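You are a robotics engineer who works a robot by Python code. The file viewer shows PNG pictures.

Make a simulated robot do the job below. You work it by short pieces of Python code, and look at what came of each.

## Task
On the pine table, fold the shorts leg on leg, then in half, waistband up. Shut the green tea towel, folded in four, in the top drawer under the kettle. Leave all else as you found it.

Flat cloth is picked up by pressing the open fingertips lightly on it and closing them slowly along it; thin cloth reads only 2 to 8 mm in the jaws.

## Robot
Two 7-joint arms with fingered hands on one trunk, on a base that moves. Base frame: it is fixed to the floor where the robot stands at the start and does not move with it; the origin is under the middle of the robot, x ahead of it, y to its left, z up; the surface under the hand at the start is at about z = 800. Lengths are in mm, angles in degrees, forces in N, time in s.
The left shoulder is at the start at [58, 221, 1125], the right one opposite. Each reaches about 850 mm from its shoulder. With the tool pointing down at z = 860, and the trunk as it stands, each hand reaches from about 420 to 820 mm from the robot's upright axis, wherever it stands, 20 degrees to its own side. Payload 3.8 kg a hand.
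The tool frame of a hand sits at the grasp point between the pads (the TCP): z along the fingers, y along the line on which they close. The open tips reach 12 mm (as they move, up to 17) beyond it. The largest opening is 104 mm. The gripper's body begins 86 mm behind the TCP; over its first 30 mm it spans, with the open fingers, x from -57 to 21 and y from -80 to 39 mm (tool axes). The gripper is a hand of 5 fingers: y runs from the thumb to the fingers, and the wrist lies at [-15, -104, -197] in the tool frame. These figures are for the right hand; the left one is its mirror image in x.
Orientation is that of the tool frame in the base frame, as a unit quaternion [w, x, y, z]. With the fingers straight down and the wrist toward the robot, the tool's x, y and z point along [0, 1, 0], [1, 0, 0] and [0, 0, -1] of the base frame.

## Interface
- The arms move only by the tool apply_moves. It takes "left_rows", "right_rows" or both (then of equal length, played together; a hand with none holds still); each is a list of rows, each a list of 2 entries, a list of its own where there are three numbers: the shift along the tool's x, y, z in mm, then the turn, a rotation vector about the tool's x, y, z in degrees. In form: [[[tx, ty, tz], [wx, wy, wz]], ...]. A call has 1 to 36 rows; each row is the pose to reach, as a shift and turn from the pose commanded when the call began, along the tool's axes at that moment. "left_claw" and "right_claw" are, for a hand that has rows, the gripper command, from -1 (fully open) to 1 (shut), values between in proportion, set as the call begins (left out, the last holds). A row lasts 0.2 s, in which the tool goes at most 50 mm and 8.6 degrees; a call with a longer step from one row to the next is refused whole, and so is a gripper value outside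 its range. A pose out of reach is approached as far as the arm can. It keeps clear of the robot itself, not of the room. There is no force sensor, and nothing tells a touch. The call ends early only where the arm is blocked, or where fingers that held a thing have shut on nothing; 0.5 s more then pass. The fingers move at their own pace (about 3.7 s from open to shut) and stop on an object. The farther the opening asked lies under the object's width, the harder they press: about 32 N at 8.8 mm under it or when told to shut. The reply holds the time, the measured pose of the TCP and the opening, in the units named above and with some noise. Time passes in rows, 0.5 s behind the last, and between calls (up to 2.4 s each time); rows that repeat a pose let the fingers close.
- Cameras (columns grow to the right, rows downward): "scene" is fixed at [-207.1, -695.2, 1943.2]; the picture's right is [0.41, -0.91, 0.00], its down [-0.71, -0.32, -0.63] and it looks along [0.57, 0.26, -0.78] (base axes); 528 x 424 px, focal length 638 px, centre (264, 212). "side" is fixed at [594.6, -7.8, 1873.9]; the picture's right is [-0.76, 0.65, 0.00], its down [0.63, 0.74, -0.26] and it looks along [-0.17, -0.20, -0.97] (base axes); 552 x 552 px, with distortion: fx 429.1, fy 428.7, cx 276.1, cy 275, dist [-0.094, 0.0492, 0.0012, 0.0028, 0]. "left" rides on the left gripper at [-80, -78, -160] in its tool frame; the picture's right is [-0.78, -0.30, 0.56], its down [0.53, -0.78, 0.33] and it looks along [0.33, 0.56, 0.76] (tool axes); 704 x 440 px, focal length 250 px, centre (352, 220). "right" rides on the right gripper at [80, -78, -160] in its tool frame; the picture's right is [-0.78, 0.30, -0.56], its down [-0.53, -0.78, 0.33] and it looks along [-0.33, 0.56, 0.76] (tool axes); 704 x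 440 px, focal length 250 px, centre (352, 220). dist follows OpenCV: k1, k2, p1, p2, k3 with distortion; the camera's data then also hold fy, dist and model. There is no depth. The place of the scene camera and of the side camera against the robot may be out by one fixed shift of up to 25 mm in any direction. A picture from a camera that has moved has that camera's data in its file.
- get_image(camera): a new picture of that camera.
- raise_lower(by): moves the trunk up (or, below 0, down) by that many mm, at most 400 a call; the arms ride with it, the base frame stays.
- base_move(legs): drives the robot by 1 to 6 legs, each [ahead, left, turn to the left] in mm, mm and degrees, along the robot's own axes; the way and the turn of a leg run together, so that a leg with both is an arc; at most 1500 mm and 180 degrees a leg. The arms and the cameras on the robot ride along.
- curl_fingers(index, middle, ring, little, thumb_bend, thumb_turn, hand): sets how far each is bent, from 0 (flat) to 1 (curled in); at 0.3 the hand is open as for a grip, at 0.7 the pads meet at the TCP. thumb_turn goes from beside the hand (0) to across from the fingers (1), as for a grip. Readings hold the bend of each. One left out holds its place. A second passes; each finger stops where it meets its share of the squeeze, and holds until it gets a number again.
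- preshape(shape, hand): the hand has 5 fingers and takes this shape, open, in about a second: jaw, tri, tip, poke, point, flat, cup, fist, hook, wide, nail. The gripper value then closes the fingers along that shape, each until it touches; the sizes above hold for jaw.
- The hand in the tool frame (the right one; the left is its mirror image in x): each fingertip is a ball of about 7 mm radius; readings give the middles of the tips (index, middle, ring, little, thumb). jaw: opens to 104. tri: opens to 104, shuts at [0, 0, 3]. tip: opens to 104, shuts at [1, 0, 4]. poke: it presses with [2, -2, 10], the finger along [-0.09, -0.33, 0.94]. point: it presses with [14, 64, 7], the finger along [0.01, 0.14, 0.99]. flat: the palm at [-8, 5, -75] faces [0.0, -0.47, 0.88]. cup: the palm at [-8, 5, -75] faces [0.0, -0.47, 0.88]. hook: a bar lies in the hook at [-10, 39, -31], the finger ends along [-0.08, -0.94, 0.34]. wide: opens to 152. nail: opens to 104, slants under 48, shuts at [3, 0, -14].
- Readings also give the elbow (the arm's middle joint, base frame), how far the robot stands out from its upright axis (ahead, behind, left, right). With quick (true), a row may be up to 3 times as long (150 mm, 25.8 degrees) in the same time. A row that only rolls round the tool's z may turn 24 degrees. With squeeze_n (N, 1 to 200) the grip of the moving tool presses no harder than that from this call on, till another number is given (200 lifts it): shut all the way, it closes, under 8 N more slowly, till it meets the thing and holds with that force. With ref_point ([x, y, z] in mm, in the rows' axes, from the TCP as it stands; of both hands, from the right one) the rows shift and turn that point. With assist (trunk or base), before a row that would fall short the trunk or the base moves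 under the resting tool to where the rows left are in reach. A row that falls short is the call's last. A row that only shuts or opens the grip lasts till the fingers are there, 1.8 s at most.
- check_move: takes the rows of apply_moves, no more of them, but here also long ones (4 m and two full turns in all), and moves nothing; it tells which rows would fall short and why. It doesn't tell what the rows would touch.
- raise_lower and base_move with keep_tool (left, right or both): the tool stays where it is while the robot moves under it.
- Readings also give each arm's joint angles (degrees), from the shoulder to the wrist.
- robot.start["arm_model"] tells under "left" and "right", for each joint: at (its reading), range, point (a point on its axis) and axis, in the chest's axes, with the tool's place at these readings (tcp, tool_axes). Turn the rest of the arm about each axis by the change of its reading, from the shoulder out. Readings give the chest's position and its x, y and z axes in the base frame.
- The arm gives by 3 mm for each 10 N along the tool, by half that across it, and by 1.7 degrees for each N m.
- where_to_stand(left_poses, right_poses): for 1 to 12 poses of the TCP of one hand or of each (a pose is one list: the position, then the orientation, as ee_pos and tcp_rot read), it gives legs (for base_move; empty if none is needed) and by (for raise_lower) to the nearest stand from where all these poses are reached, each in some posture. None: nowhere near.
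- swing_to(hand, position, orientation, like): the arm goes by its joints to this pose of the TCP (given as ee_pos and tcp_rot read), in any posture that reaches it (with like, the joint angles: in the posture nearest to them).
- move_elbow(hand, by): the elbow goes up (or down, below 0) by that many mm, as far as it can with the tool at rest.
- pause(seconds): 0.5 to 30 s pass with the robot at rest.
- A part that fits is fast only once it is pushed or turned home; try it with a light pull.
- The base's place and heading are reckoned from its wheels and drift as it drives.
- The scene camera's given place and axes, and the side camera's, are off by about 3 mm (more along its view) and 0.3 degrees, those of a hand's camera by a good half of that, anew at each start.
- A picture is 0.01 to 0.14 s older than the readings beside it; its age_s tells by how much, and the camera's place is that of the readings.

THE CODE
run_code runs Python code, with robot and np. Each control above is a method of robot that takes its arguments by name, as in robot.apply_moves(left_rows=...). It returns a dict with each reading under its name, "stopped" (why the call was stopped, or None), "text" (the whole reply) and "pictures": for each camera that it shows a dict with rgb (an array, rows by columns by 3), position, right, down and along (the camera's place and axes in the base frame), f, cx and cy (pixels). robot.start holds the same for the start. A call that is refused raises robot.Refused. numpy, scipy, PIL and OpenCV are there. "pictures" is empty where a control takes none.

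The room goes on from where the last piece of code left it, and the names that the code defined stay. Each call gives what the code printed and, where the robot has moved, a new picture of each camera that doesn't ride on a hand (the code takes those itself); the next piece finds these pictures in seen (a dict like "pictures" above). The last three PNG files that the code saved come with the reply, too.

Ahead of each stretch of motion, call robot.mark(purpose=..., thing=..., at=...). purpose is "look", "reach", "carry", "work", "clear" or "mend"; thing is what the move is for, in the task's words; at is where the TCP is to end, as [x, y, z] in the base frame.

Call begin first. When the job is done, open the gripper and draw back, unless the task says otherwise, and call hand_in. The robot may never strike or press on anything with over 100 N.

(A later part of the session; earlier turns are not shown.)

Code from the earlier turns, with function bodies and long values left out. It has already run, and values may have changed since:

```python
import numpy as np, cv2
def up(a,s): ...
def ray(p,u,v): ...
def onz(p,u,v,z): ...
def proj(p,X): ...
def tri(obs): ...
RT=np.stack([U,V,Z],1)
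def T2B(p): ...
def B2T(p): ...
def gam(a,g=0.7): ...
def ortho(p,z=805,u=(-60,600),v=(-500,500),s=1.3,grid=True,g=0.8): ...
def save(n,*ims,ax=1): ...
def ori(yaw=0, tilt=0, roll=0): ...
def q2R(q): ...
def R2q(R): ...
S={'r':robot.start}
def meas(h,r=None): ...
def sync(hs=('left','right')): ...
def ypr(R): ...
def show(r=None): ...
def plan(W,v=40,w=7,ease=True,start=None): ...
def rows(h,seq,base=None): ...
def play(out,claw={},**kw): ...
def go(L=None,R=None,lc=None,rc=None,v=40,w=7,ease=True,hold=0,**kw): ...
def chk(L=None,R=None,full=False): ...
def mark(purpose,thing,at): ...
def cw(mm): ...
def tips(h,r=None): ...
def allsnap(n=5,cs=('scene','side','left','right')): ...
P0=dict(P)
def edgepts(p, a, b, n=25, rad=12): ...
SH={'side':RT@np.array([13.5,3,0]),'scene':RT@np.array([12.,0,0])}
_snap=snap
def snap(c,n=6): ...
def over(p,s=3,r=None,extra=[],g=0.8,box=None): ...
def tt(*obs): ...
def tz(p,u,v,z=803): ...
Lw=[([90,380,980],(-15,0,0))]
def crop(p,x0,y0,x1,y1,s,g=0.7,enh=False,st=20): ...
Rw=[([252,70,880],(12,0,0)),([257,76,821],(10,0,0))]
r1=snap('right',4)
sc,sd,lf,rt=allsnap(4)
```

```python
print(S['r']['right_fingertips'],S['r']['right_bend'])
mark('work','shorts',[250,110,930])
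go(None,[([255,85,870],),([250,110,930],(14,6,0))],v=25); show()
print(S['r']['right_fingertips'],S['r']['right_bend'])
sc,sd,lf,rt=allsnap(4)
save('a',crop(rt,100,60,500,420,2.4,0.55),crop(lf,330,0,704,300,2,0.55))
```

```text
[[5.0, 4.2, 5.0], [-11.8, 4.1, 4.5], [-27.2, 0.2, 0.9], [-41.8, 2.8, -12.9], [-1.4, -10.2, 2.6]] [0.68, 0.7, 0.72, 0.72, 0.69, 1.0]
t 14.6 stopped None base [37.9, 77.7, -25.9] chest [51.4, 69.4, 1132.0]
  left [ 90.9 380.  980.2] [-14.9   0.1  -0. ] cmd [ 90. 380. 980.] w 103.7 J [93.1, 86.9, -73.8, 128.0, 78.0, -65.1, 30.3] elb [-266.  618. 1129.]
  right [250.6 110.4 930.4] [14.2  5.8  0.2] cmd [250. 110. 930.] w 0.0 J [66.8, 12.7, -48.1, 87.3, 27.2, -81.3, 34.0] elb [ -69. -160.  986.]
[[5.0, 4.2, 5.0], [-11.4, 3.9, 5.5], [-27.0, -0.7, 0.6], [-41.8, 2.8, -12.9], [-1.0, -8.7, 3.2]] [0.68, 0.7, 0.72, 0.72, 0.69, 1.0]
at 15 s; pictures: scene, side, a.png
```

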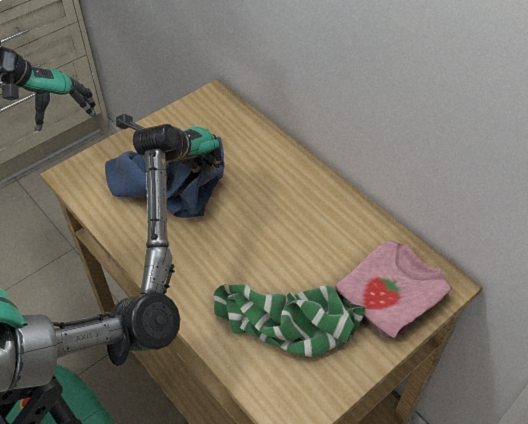

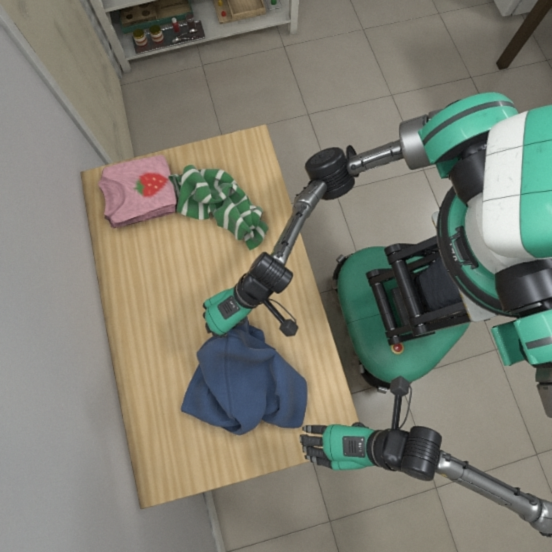

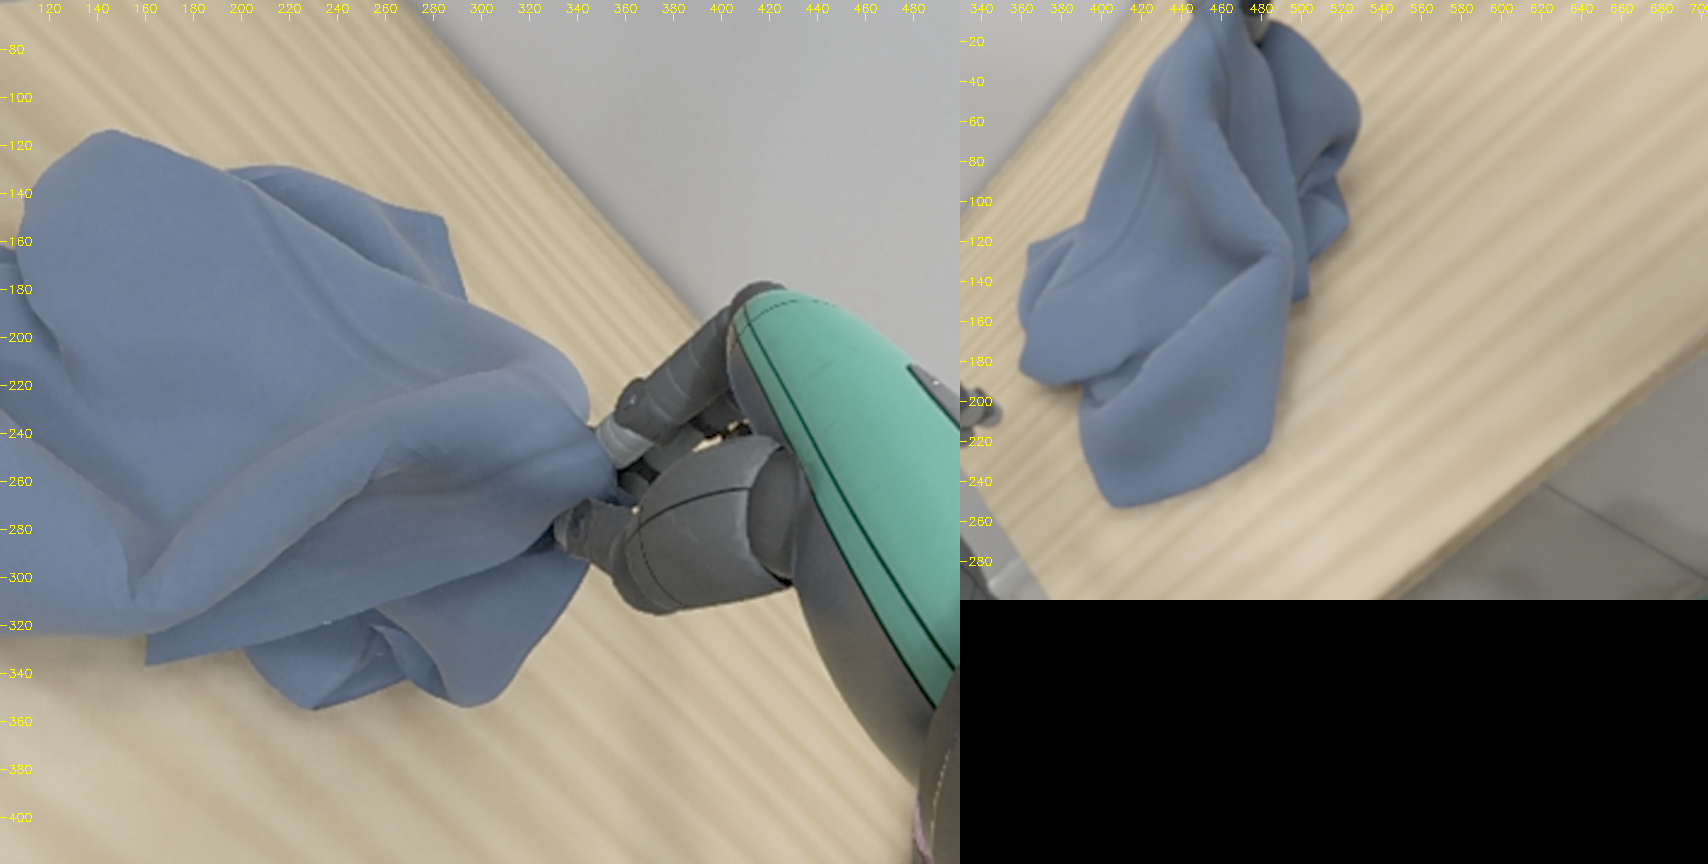

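```python
Rw=[([250,140,1100],(18,20,0)),([250,110,1280],(20,35,0))]
Lw=[([110,370,1030],(-25,20,0)),([140,330,1090],(-35,40,0))]
chk(Lw,Rw)
mark('work','shorts',[250,110,1280])
go(Lw,Rw,lc=cw(60),v=32); show()
sc,sd,lf,rt=allsnap(4)
save('a',crop(rt,0,100,500,440,1.8,0.55),crop(lf,250,0,704,440,1.8,0.55))
save('b',crop(sc,60,0,300,260,3.5,0.55),crop(sd,140,240,360,480,3.5,0.55))
```

```text
left 8 every row is in reach
left fingertips at the last pose, as now bent (base frame): [[615.0, 19.0, 1125.0], [630.0, 27.0, 1125.0], [644.0, 37.0, 1129.0], [650.0, 57.0, 1142.0], [575.0, 100.0, 1051.0]]
right 9 every row is in reach
right fingertips at the last pose, as now bent (base frame): [[613.0, -178.0, 1279.0], [610.0, -196.0, 1278.0], [603.0, -210.0, 1279.0], [597.0, -225.0, 1291.0], [600.0, -184.0, 1273.0]]
t 18.1 stopped None base [37.9, 77.7, -25.9] chest [51.7, 69.6, 1131.2]
  left [ 140.6  330.5 1089.9] [-34.8  40.   -0.1] cmd [ 140.  330. 1090.] w 60.1 J [93.4, 94.5, -74.7, 128.0, 96.2, -19.9, -0.2] elb [-305.  623. 1132.]
  right [ 250.8  110.7 1280.2] [19.7 34.8  0.2] cmd [ 250.  110. 1280.] w 0.0 J [97.6, 13.2, -40.4, 87.5, 36.7, -80.4, 30.8] elb [ -34. -165. 1138.]
at 21 s; pictures: scene, side, a.png, b.png
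```

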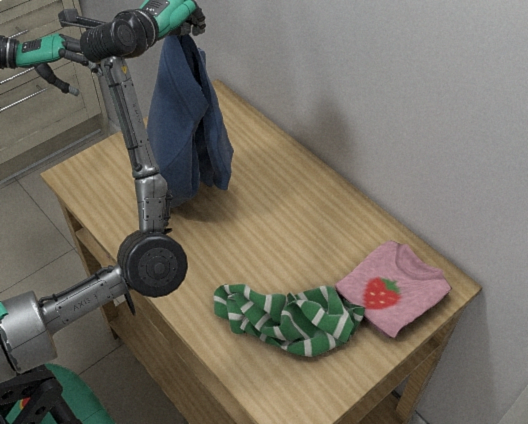

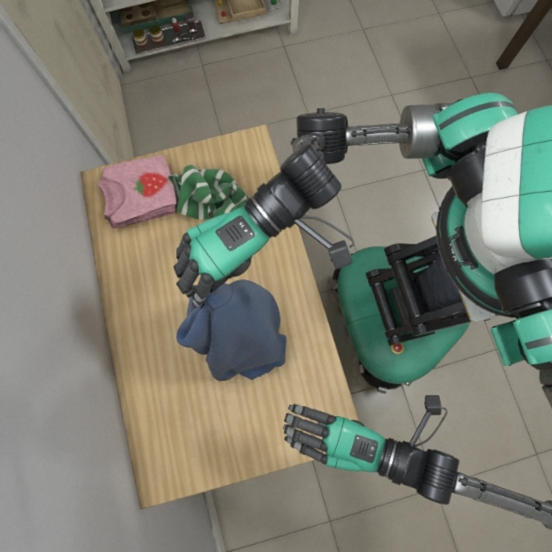

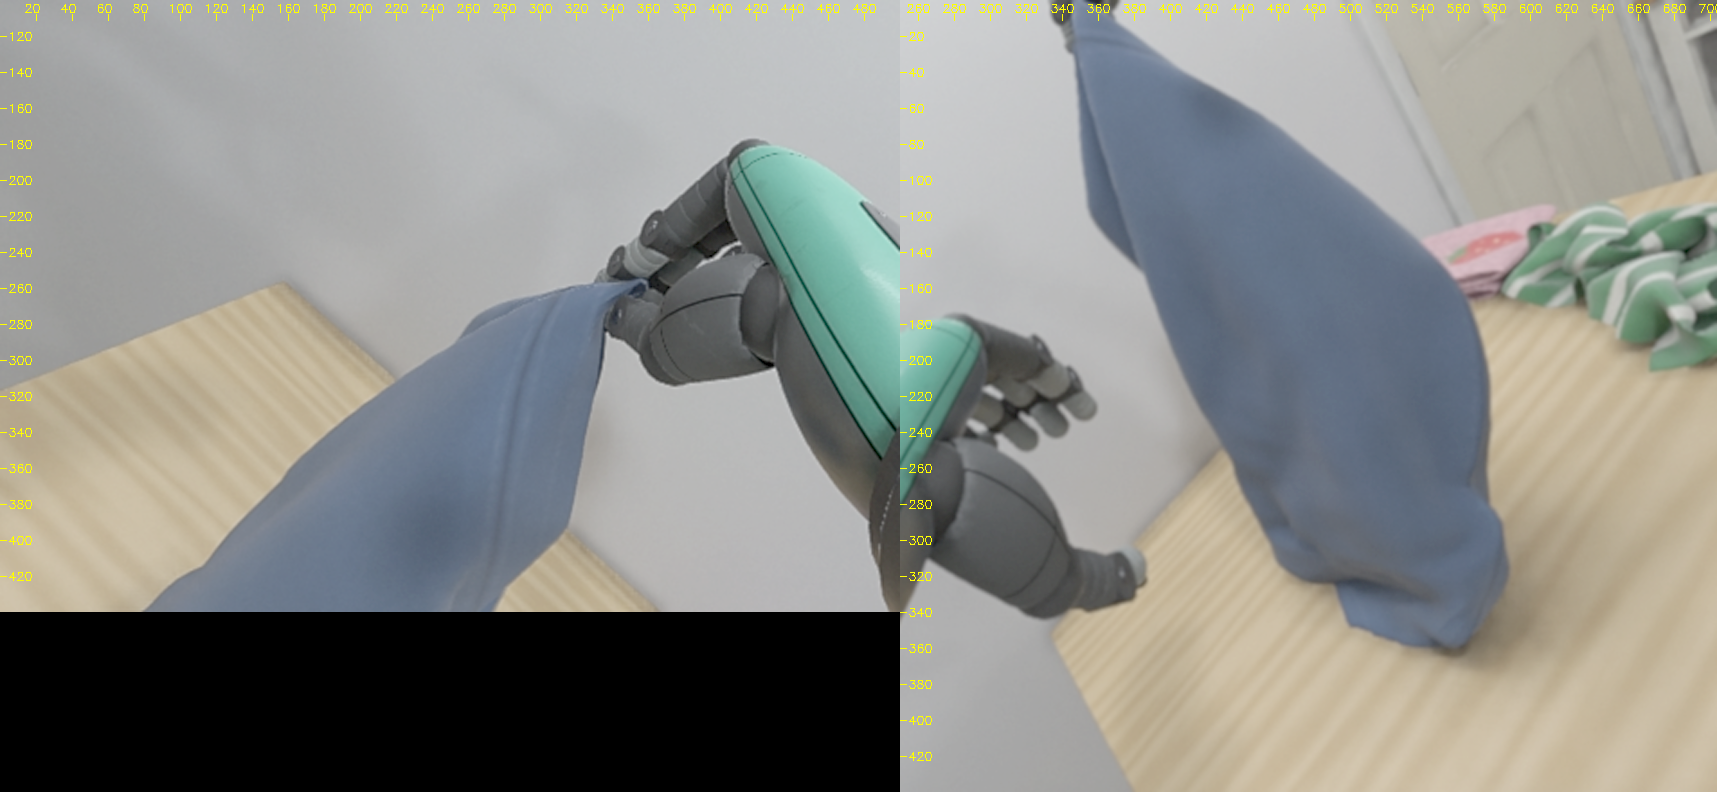

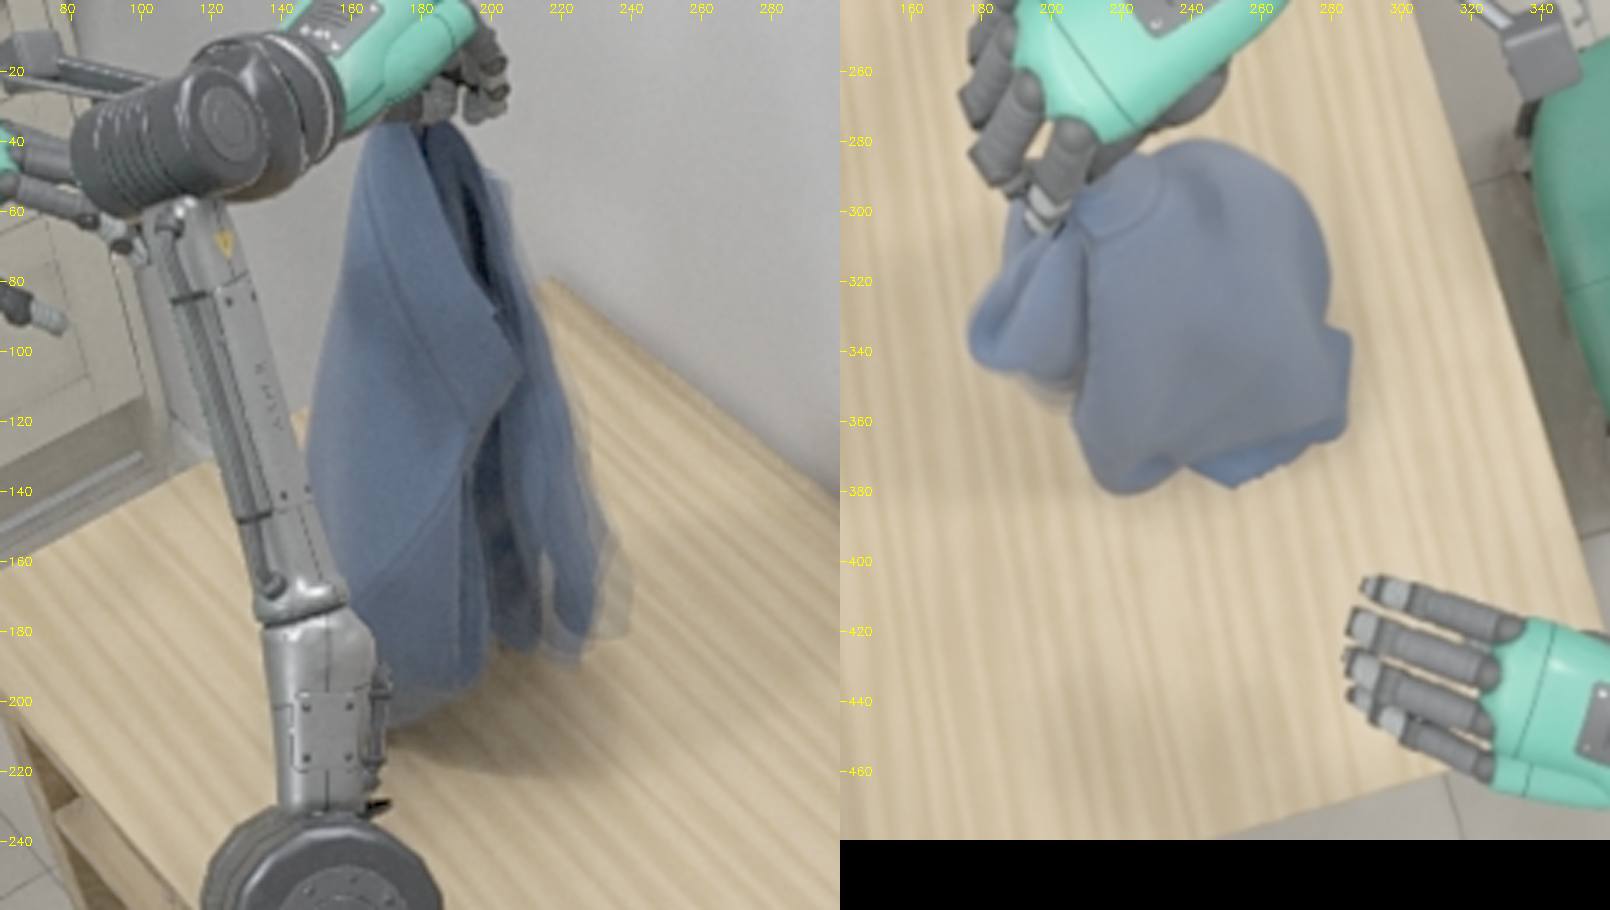

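```python
sc,sd,lf,rt=allsnap(8)
save('a',crop(rt,150,220,400,440,4,0.55,True),crop(lf,320,0,620,380,2.3,0.55,True))
save('b',crop(sc,130,0,260,230,5,0.55,True),crop(sd,160,240,310,400,5.5,0.55,True))
print(tt((sc,208,105),(rt,315,392)))
```

```text
(array([ 250.7,   50.5, 1155.1]), [5.1, 5.1])
at 23 s; pictures: a.png, b.png
```

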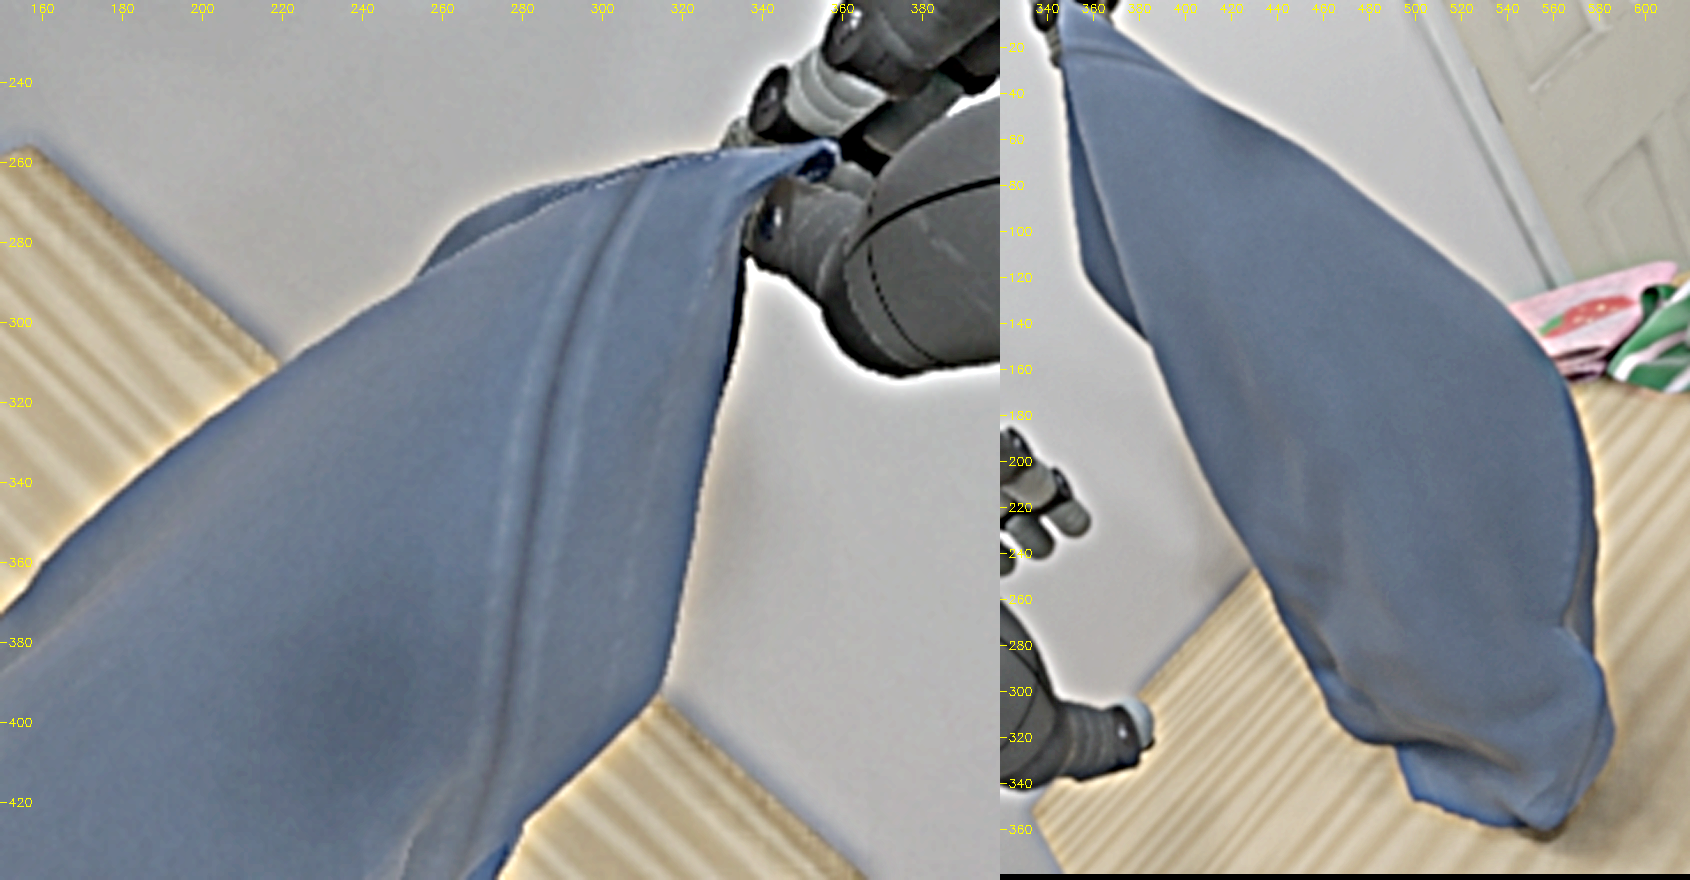

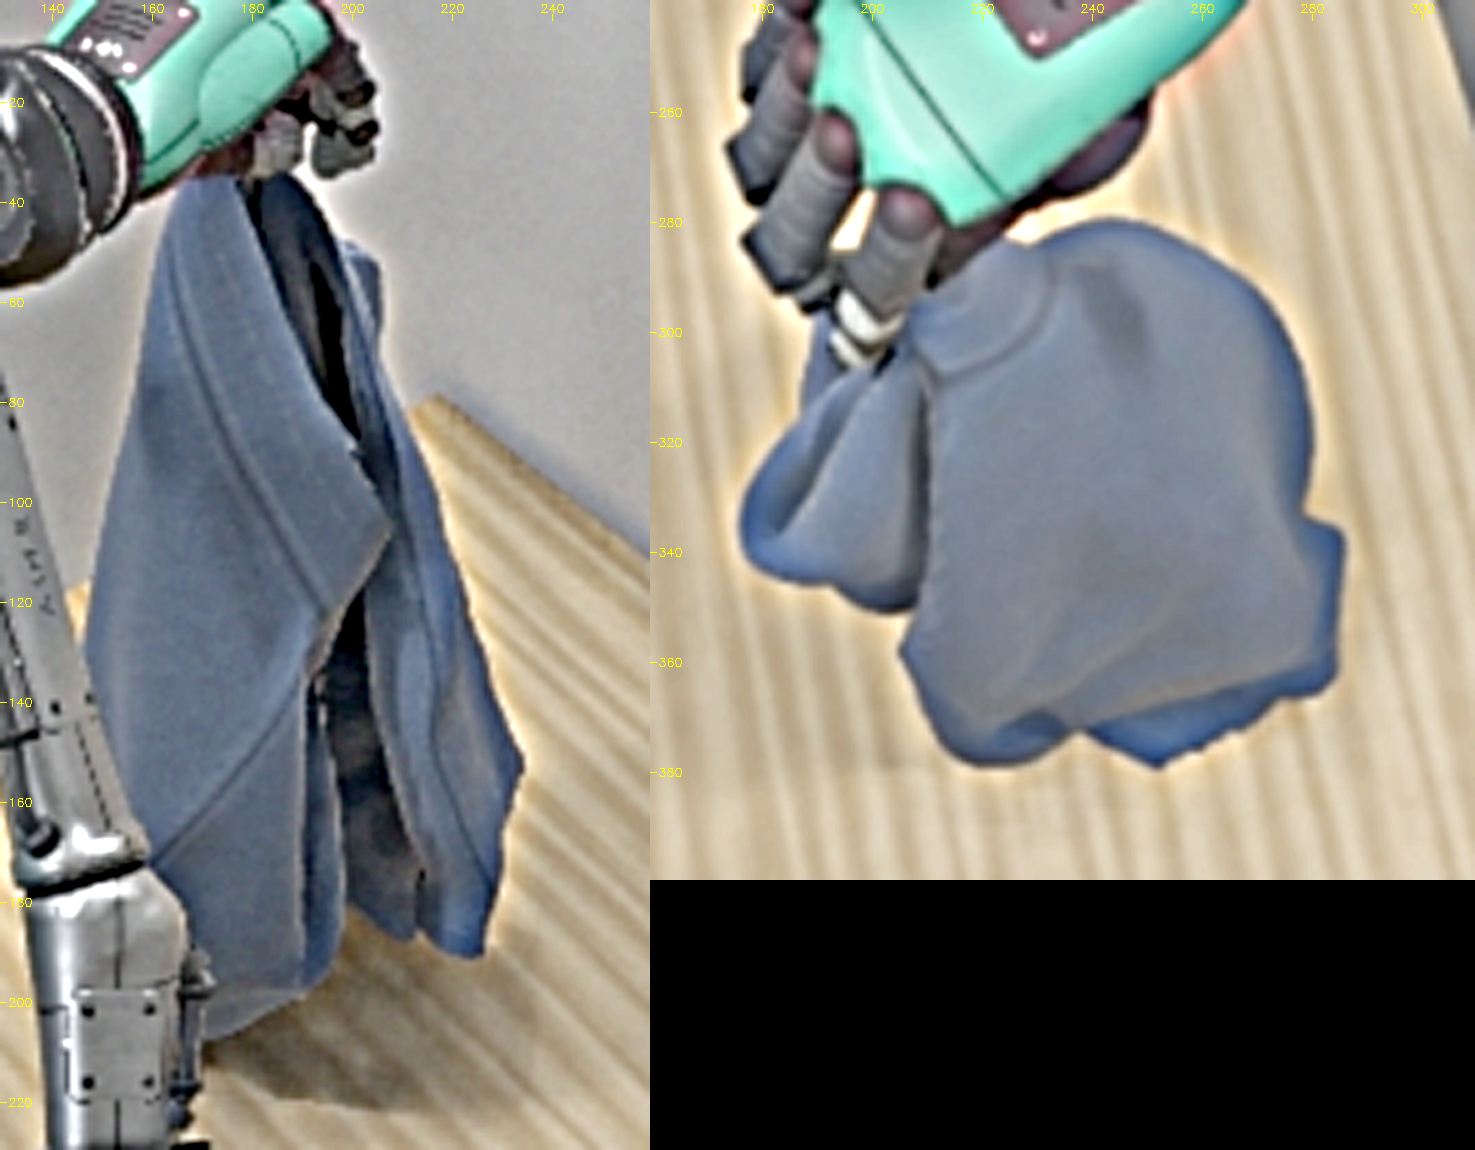

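```python
print('corner',tt((sc,208,104),(rt,314,392)))
print('band end',tt((sc,195,122),(rt,268,437)))
print('seam x band',tt((sd,211,309),(lf,349,22)))
print('hem',tt((sd,252,379),(lf,498,347)), tt((sd,286,337),(lf,587,315)))
def reach(h,p,o):
    R=o if np.shape(o)==(3,3) else ori(*o)
    out=plan({h:[(p,R)]},v=48,w=8)[h]
    idx=np.unique(np.linspace(0,len(out)-1,min(len(out),36)).round().astype(int))
    t=robot.check_move(**{h+'_rows':rows(h,[out[i] for i in idx])})['text']
    return t.split('\n')[0][:260]
for p in([250,-50,1280],[200,50,1280]):
  for o in [(-45,30,0),(-70,20,0),(-90,20,0),(-90,0,0),(-110,0,0),(110,35,0),(140,20,0)]:
    print(p,o,reach('right',p,o))
```

```text
corner (array([ 251. ,   51.5, 1155.6]), [4.1, 4.1])
band end (array([ 223.8,   61.9, 1117.2]), [2.0, 2.0])
seam x band (array([ 240.1,  137.3, 1273.6]), [0.7, 0.7])
hem (array([232.7, 234.2, 807.5]), [3.4, 3.4]) (array([131.2, 166.4, 859. ]), [7.5, 7.5])
[250, -50, 1280] (-45, 30, 0) every row is in reach
[250, -50, 1280] (-70, 20, 0) every row is in reach
[250, -50, 1280] (-90, 20, 0) right hand would fall short: row 12, 13, 14, 15 (row 12: the arm is stretched; short by 3.0 mm and 3.0 degrees; no clear posture reaches the last pose from here; it does with the base 100.0 mm ahead and 0.0 to the left and the trunk moved by 150.0; it does wit
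[250, -50, 1280] (-90, 0, 0) right hand would fall short: row 13, 14, 15, 16 (row 13: the arm is stretched; short by 10.0 mm and 8.0 degrees; no clear posture reaches the last pose from here; it does with the base 100.0 mm ahead and 0.0 to the left and the trunk moved by 150.0; with assis
[250, -50, 1280] (-110, 0, 0) right hand would fall short: row 13, 14, 15, 16, 17, 18 (row 13: the arm is stretched; short by 8.0 mm and 8.0 degrees; no clear posture reaches the last pose from here; it does with the base 141.0 mm ahead and 141.0 to the left; with assist the robot looks fo
[250, -50, 1280] (110, 35, 0) right hand would fall short: row 9, 10, 11, 12, 13 (row 9: the arm is stretched; short by 3.0 mm and 2.0 degrees; no clear posture reaches the last pose from here; it does with the base 200.0 mm ahead and 0.0 to the left; with assist the robot looks for a plac
[250, -50, 1280] (140, 20, 0) right hand would fall short: row 9, 10, 11, 12, 13, 14, 15, 16, 17 (row 9: the arm is stretched; short by 3.0 mm and 2.0 degrees; no clear posture reaches the last pose from here; it does with the base 200.0 mm ahead and 0.0 to the left and the trunk moved by 
[200, 50, 1280] (-45, 30, 0) every row is in reach
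[200, 50, 1280] (-70, 20, 0) right hand would fall short: row 13 (row 13: joint 2, 6 at its end (1 is at the shoulder); short by 3.0 mm and 4.0 degrees; the last pose is in reach with the trunk moved by 50.0 mm; with assist the robot looks for a place from which the rows are in reach)
[200, 50, 1280] (-90, 20, 0) right hand would fall short: row 12, 13, 14, 15 (row 12: joint 2, 6 at its end (1 is at the shoulder); short by 4.0 mm and 6.0 degrees; no clear posture reaches the last pose from here; it does with the base 100.0 mm ahead and 0.0 to the left and the trunk mov
[200, 50, 1280] (-90, 0, 0) right hand would fall short: row 13, 14, 15, 16 (row 13: joint 6 at its end (1 is at the shoulder); short by 5.0 mm and 9.0 degrees; the last pose is in reach with the trunk moved by 250.0 mm; with assist the robot looks for a place from which the rows are in 
[200, 50, 1280] (-110, 0, 0) right hand would fall short: row 13, 14, 15, 16, 17, 18 (row 13: joint 2, 6 at its end (1 is at the shoulder); short by 4.0 mm and 9.0 degrees; no clear posture reaches the last pose from here; it does with the base 200.0 mm ahead and 0.0 to the left and the t
[200, 50, 1280] (110, 35, 0) right hand would fall short: row 12, 13 (row 12: the arm is stretched; short by 8.0 mm and 10.0 degrees; no clear posture reaches the last pose from here; it does with the base 100.0 mm ahead and 0.0 to the left; it does with the tool turned by [20.0, -19.0, -
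[200, 50, 1280] (140, 20, 0) right hand would fall short: row 11, 12, 13, 14, 15, 16, 17 (row 11: the arm is stretched; short by 4.0 mm and 8.0 degrees; no clear posture reaches the last pose from here; it does with the base 200.0 mm ahead and 0.0 to the left; with assist the robot looks
at 23 s; pictures: scene, side
```

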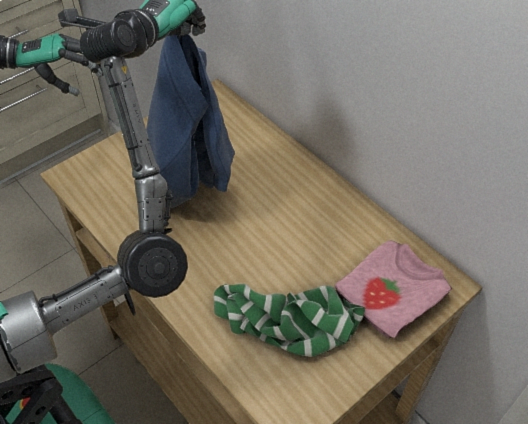

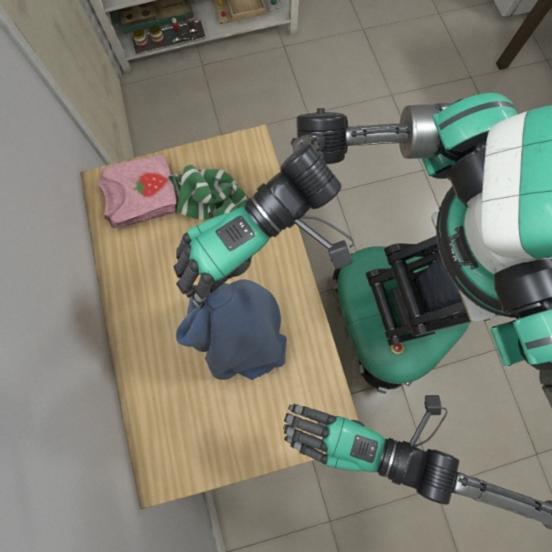

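```python
Rw=[([335,20,1290],(42,35,0)),([300,50,1180],(48,28,0)),([185,140,1010],(55,15,0)),([80,215,880],(60,5,0))]
Lw=[([135,370,1085],(-32,35,0)),([130,410,1070],(-30,28,0)),([130,450,1040],(-25,18,0)),([140,470,1010],(-25,10,0))]
chk(Lw,Rw)
mark('work','shorts',[80,215,880])
go(Lw,Rw,v=28); show()
sc,sd,lf,rt=allsnap(6)
save('a',crop(rt,250,0,704,440,1.8,0.55),crop(lf,250,0,704,440,1.8,0.55))
save('b',crop(sc,80,80,300,300,4,0.55),crop(sd,140,240,360,480,3.7,0.55))
```

```text
left 6 every row is in reach
left fingertips at the last pose, as now bent (base frame): [[675.0, 157.0, 1013.0], [688.0, 168.0, 1013.0], [700.0, 179.0, 1017.0], [711.0, 188.0, 1029.0], [631.0, 218.0, 1001.0]]
right 18 every row is in reach
right fingertips at the last pose, as now bent (base frame): [[495.0, -8.0, 876.0], [499.0, -26.0, 879.0], [509.0, -40.0, 879.0], [519.0, -51.0, 893.0], [490.0, -21.0, 878.0]]
t 28.4 stopped None base [37.9, 77.7, -25.9] chest [51.5, 69.6, 1131.6]
  left [ 140.3  470.1 1009.6] [-25.1   9.8   0.2] cmd [ 140.  470. 1010.] w 60.1 J [89.6, 92.0, -70.1, 110.4, 98.7, -52.6, -6.8] elb [-292.  622. 1132.]
  right [ 80.5 215.  880.5] [59.9  5.1  0.1] cmd [ 80. 215. 880.] w 0.0 J [57.6, 16.2, -56.9, 106.6, 46.8, -73.4, 8.7] elb [ -99. -174.  945.]
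at 28 s; pictures: scene, side, a.png, b.png
```

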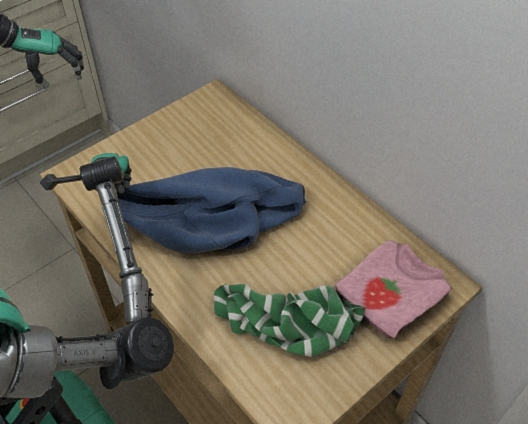

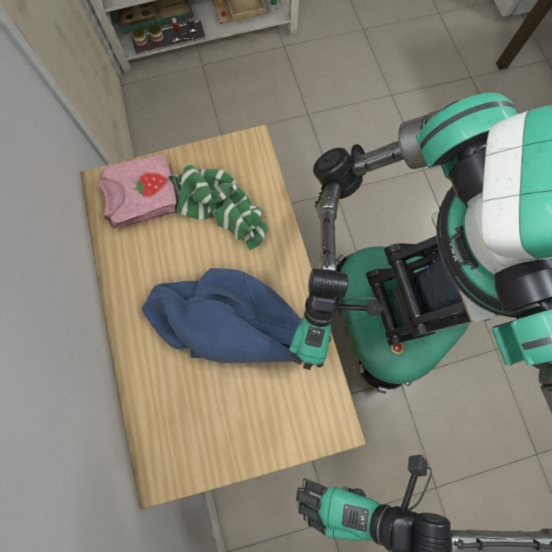

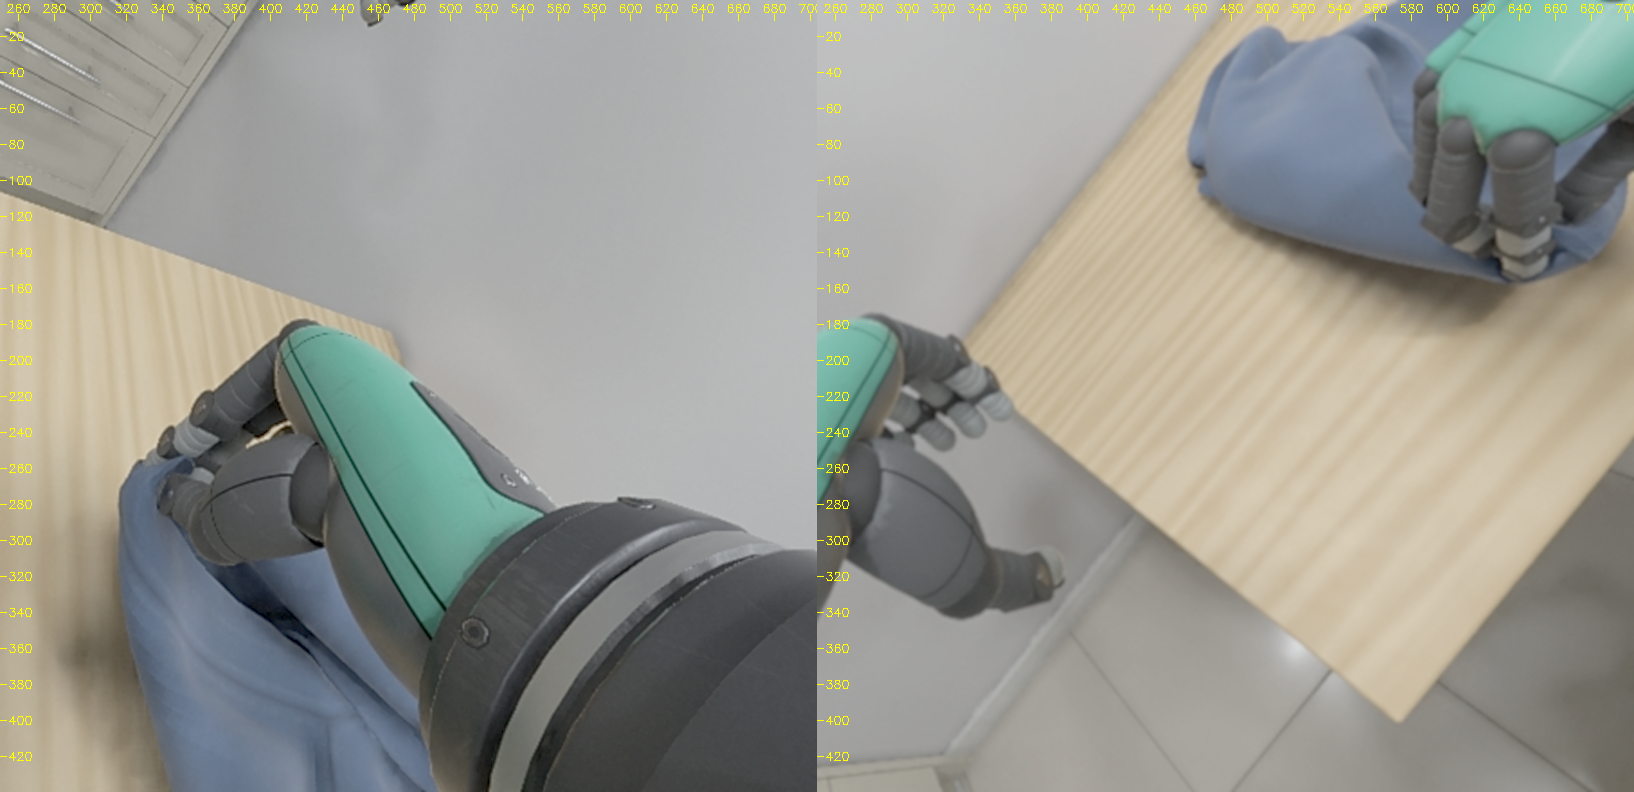

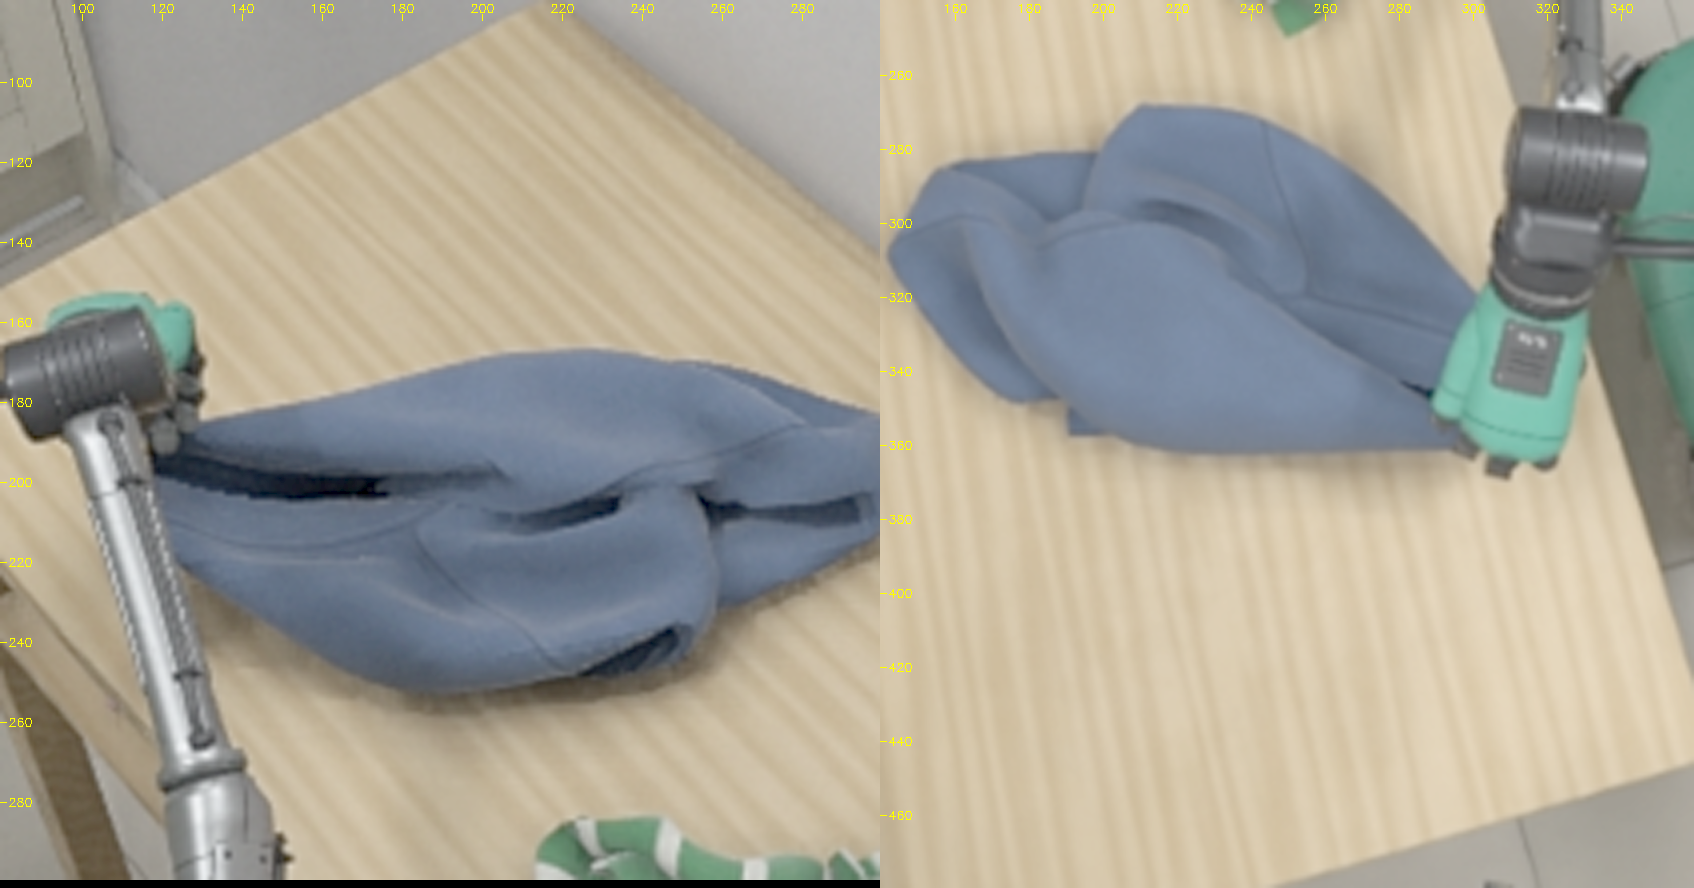

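```python
sc,sd,lf,rt=allsnap(25)
save('a',crop(sc,110,160,315,262,8,0.5,True,10))
save('b',crop(sd,135,260,310,370,9,0.5,True,10))
save('c',crop(rt,310,280,500,440,4.5,0.55,True),crop(lf,450,0,640,170,4.2,0.55,True))
```

```text
at 28 s; pictures: a.png, b.png, c.png
```

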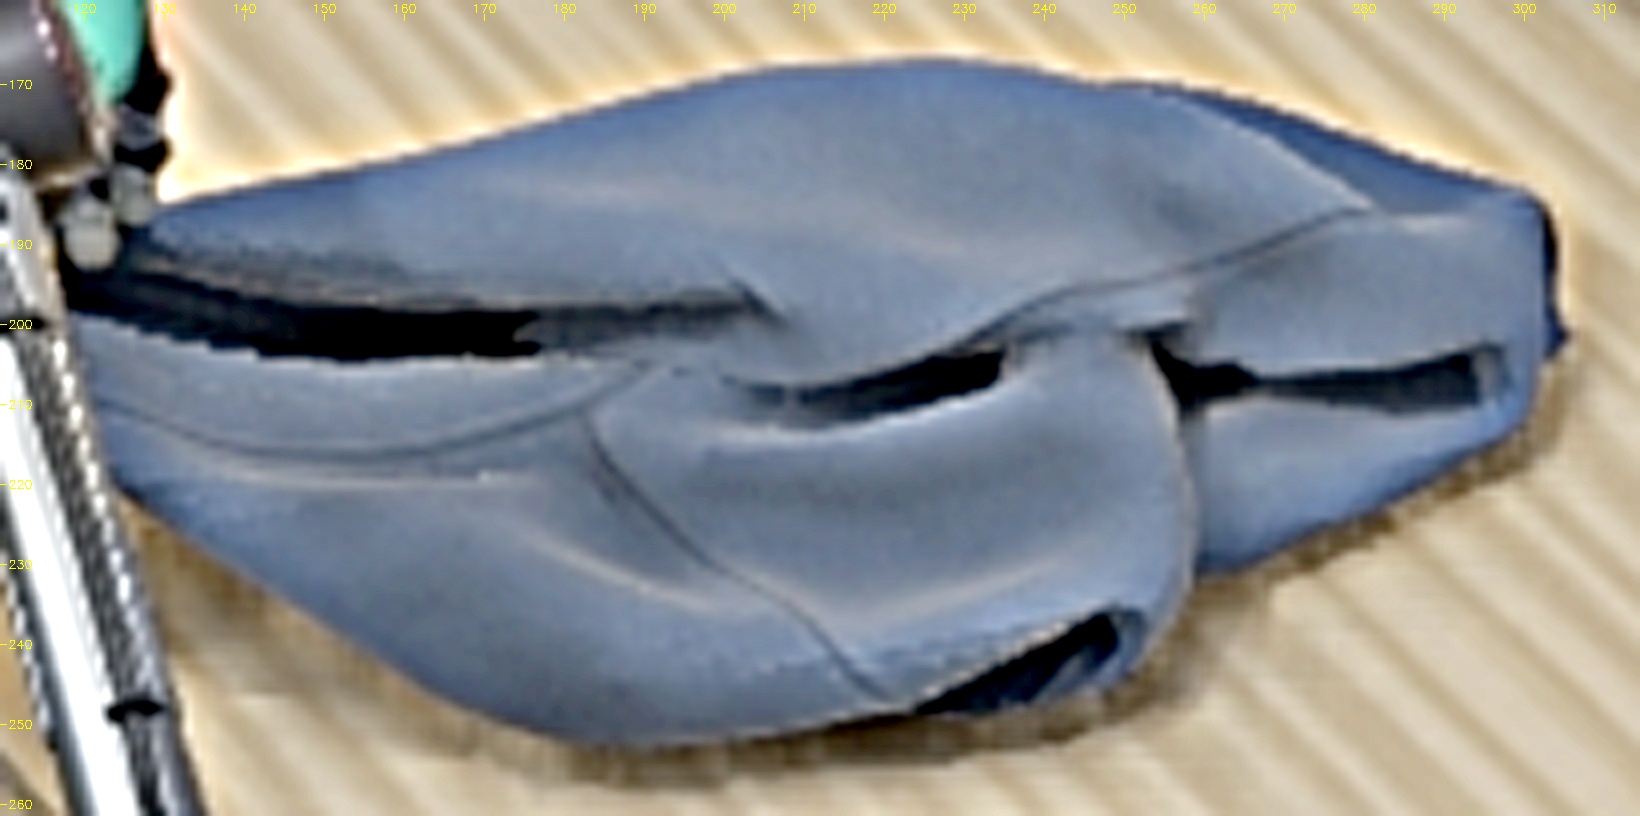

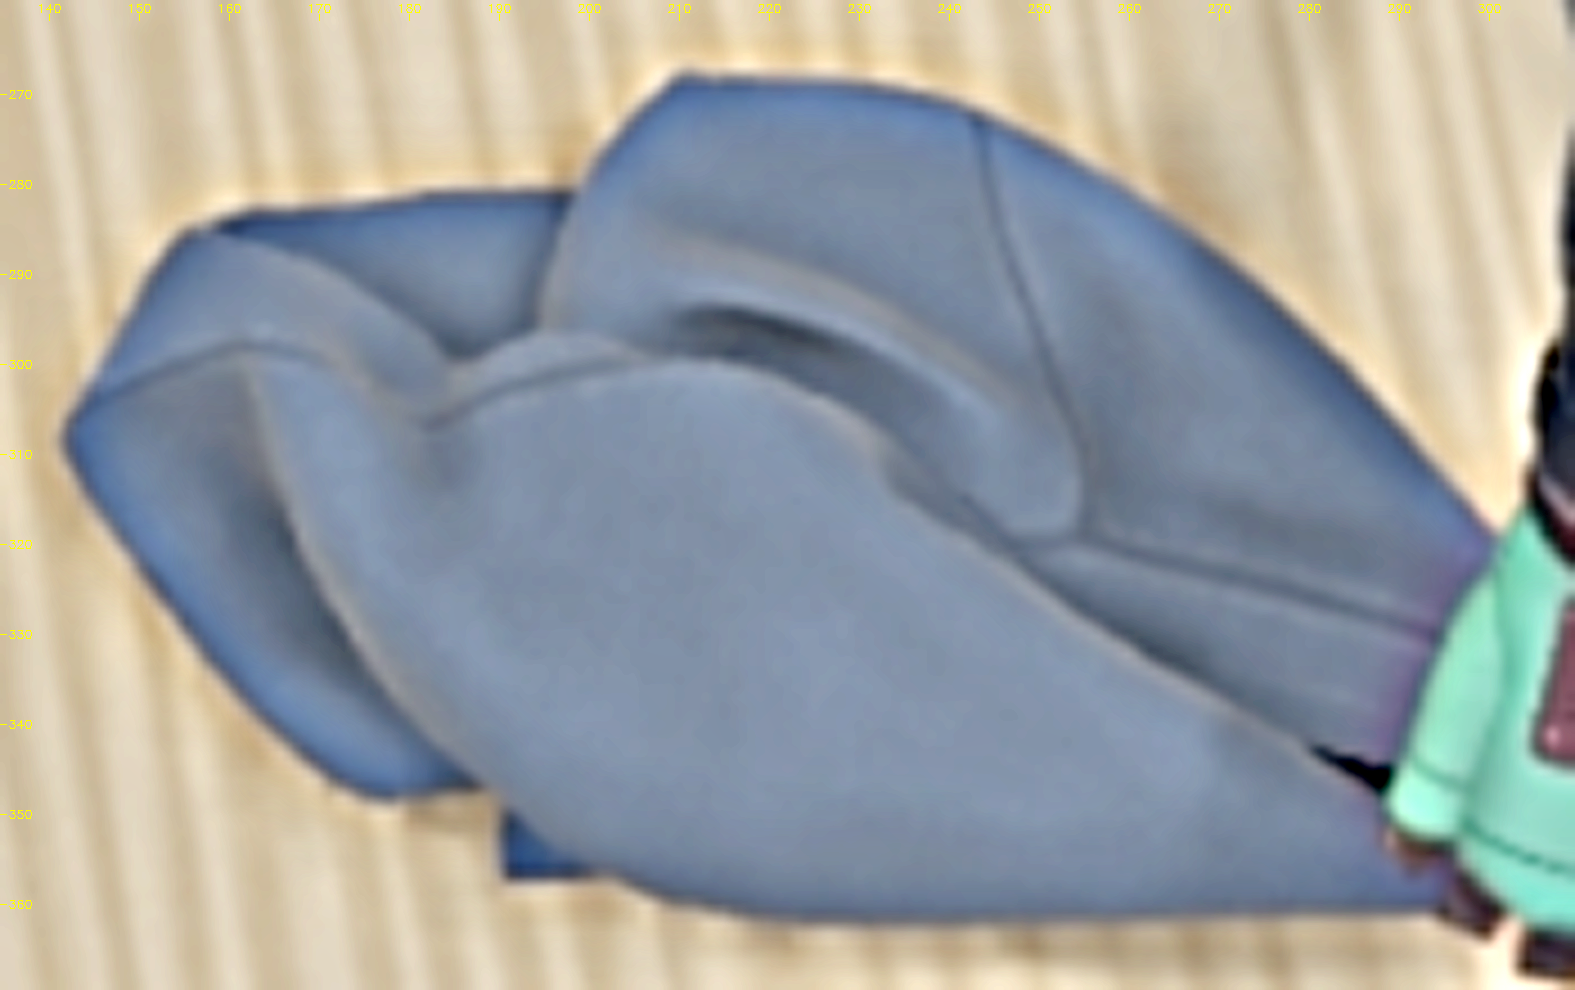

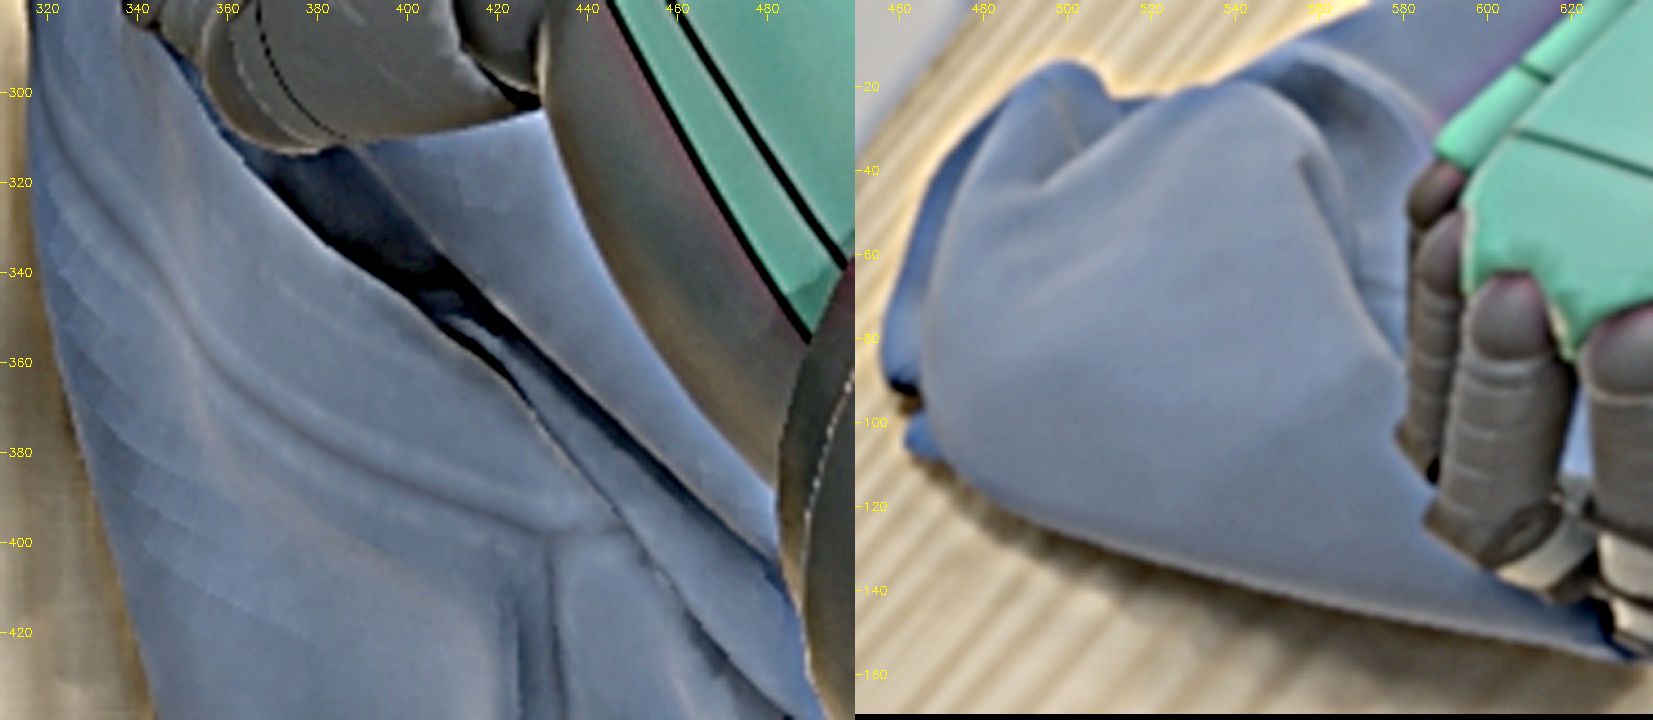

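```python
print('junction',tt((sd,255,319.5),(sc,183,211),(rt,432,398)))
print('top edge',tt((sc,177,203.5),(rt,424,364)))
print('seam',tt((sd,243,273),(sc,219,246)))
mark('clear','shorts',[72,221,835])
go(None,[([72,221,835],(58,3,0))],v=25)
go(None,[([75,219,850],(56,3,0)),([100,190,925],(40,0,0)),([175,95,930],(0,0,0))],rc=cw(48),v=[5,30,35]); show()
sc,sd,lf,rt=allsnap(10)
save('a',crop(rt,150,120,480,440,3.5,0.55,True))
save('b',crop(sc,100,150,315,262,6,0.5,True,10),crop(sd,135,260,330,380,6,0.5,True,10),ax=0)
```

```text
junction (array([185.9,  97.2, 842.2]), [0.7, 2.8, 3.2])
top edge (array([189.3, 124.8, 840.2]), [3.1, 3.1])
seam (array([187.6, -25.3, 839.4]), [3.0, 3.0])
t 32.6 stopped None base [37.9, 77.7, -25.9] chest [51.5, 69.8, 1131.5]
  left [ 140.1  470.4 1009.8] [-25.1   9.8   0.2] cmd [ 140.  470. 1010.] w 60.1 J [89.6, 92.0, -70.0, 110.4, 98.7, -52.6, -6.8] elb [-292.  622. 1132.]
  right [175.6  94.7 930.6] [ 0.  -0.2  0.1] cmd [175.  95. 930.] w 48.2 J [64.2, 15.1, -50.2, 101.7, 24.1, -100.6, 52.0] elb [ -77. -171.  974.]
at 33 s; pictures: scene, side, a.png, b.png
```

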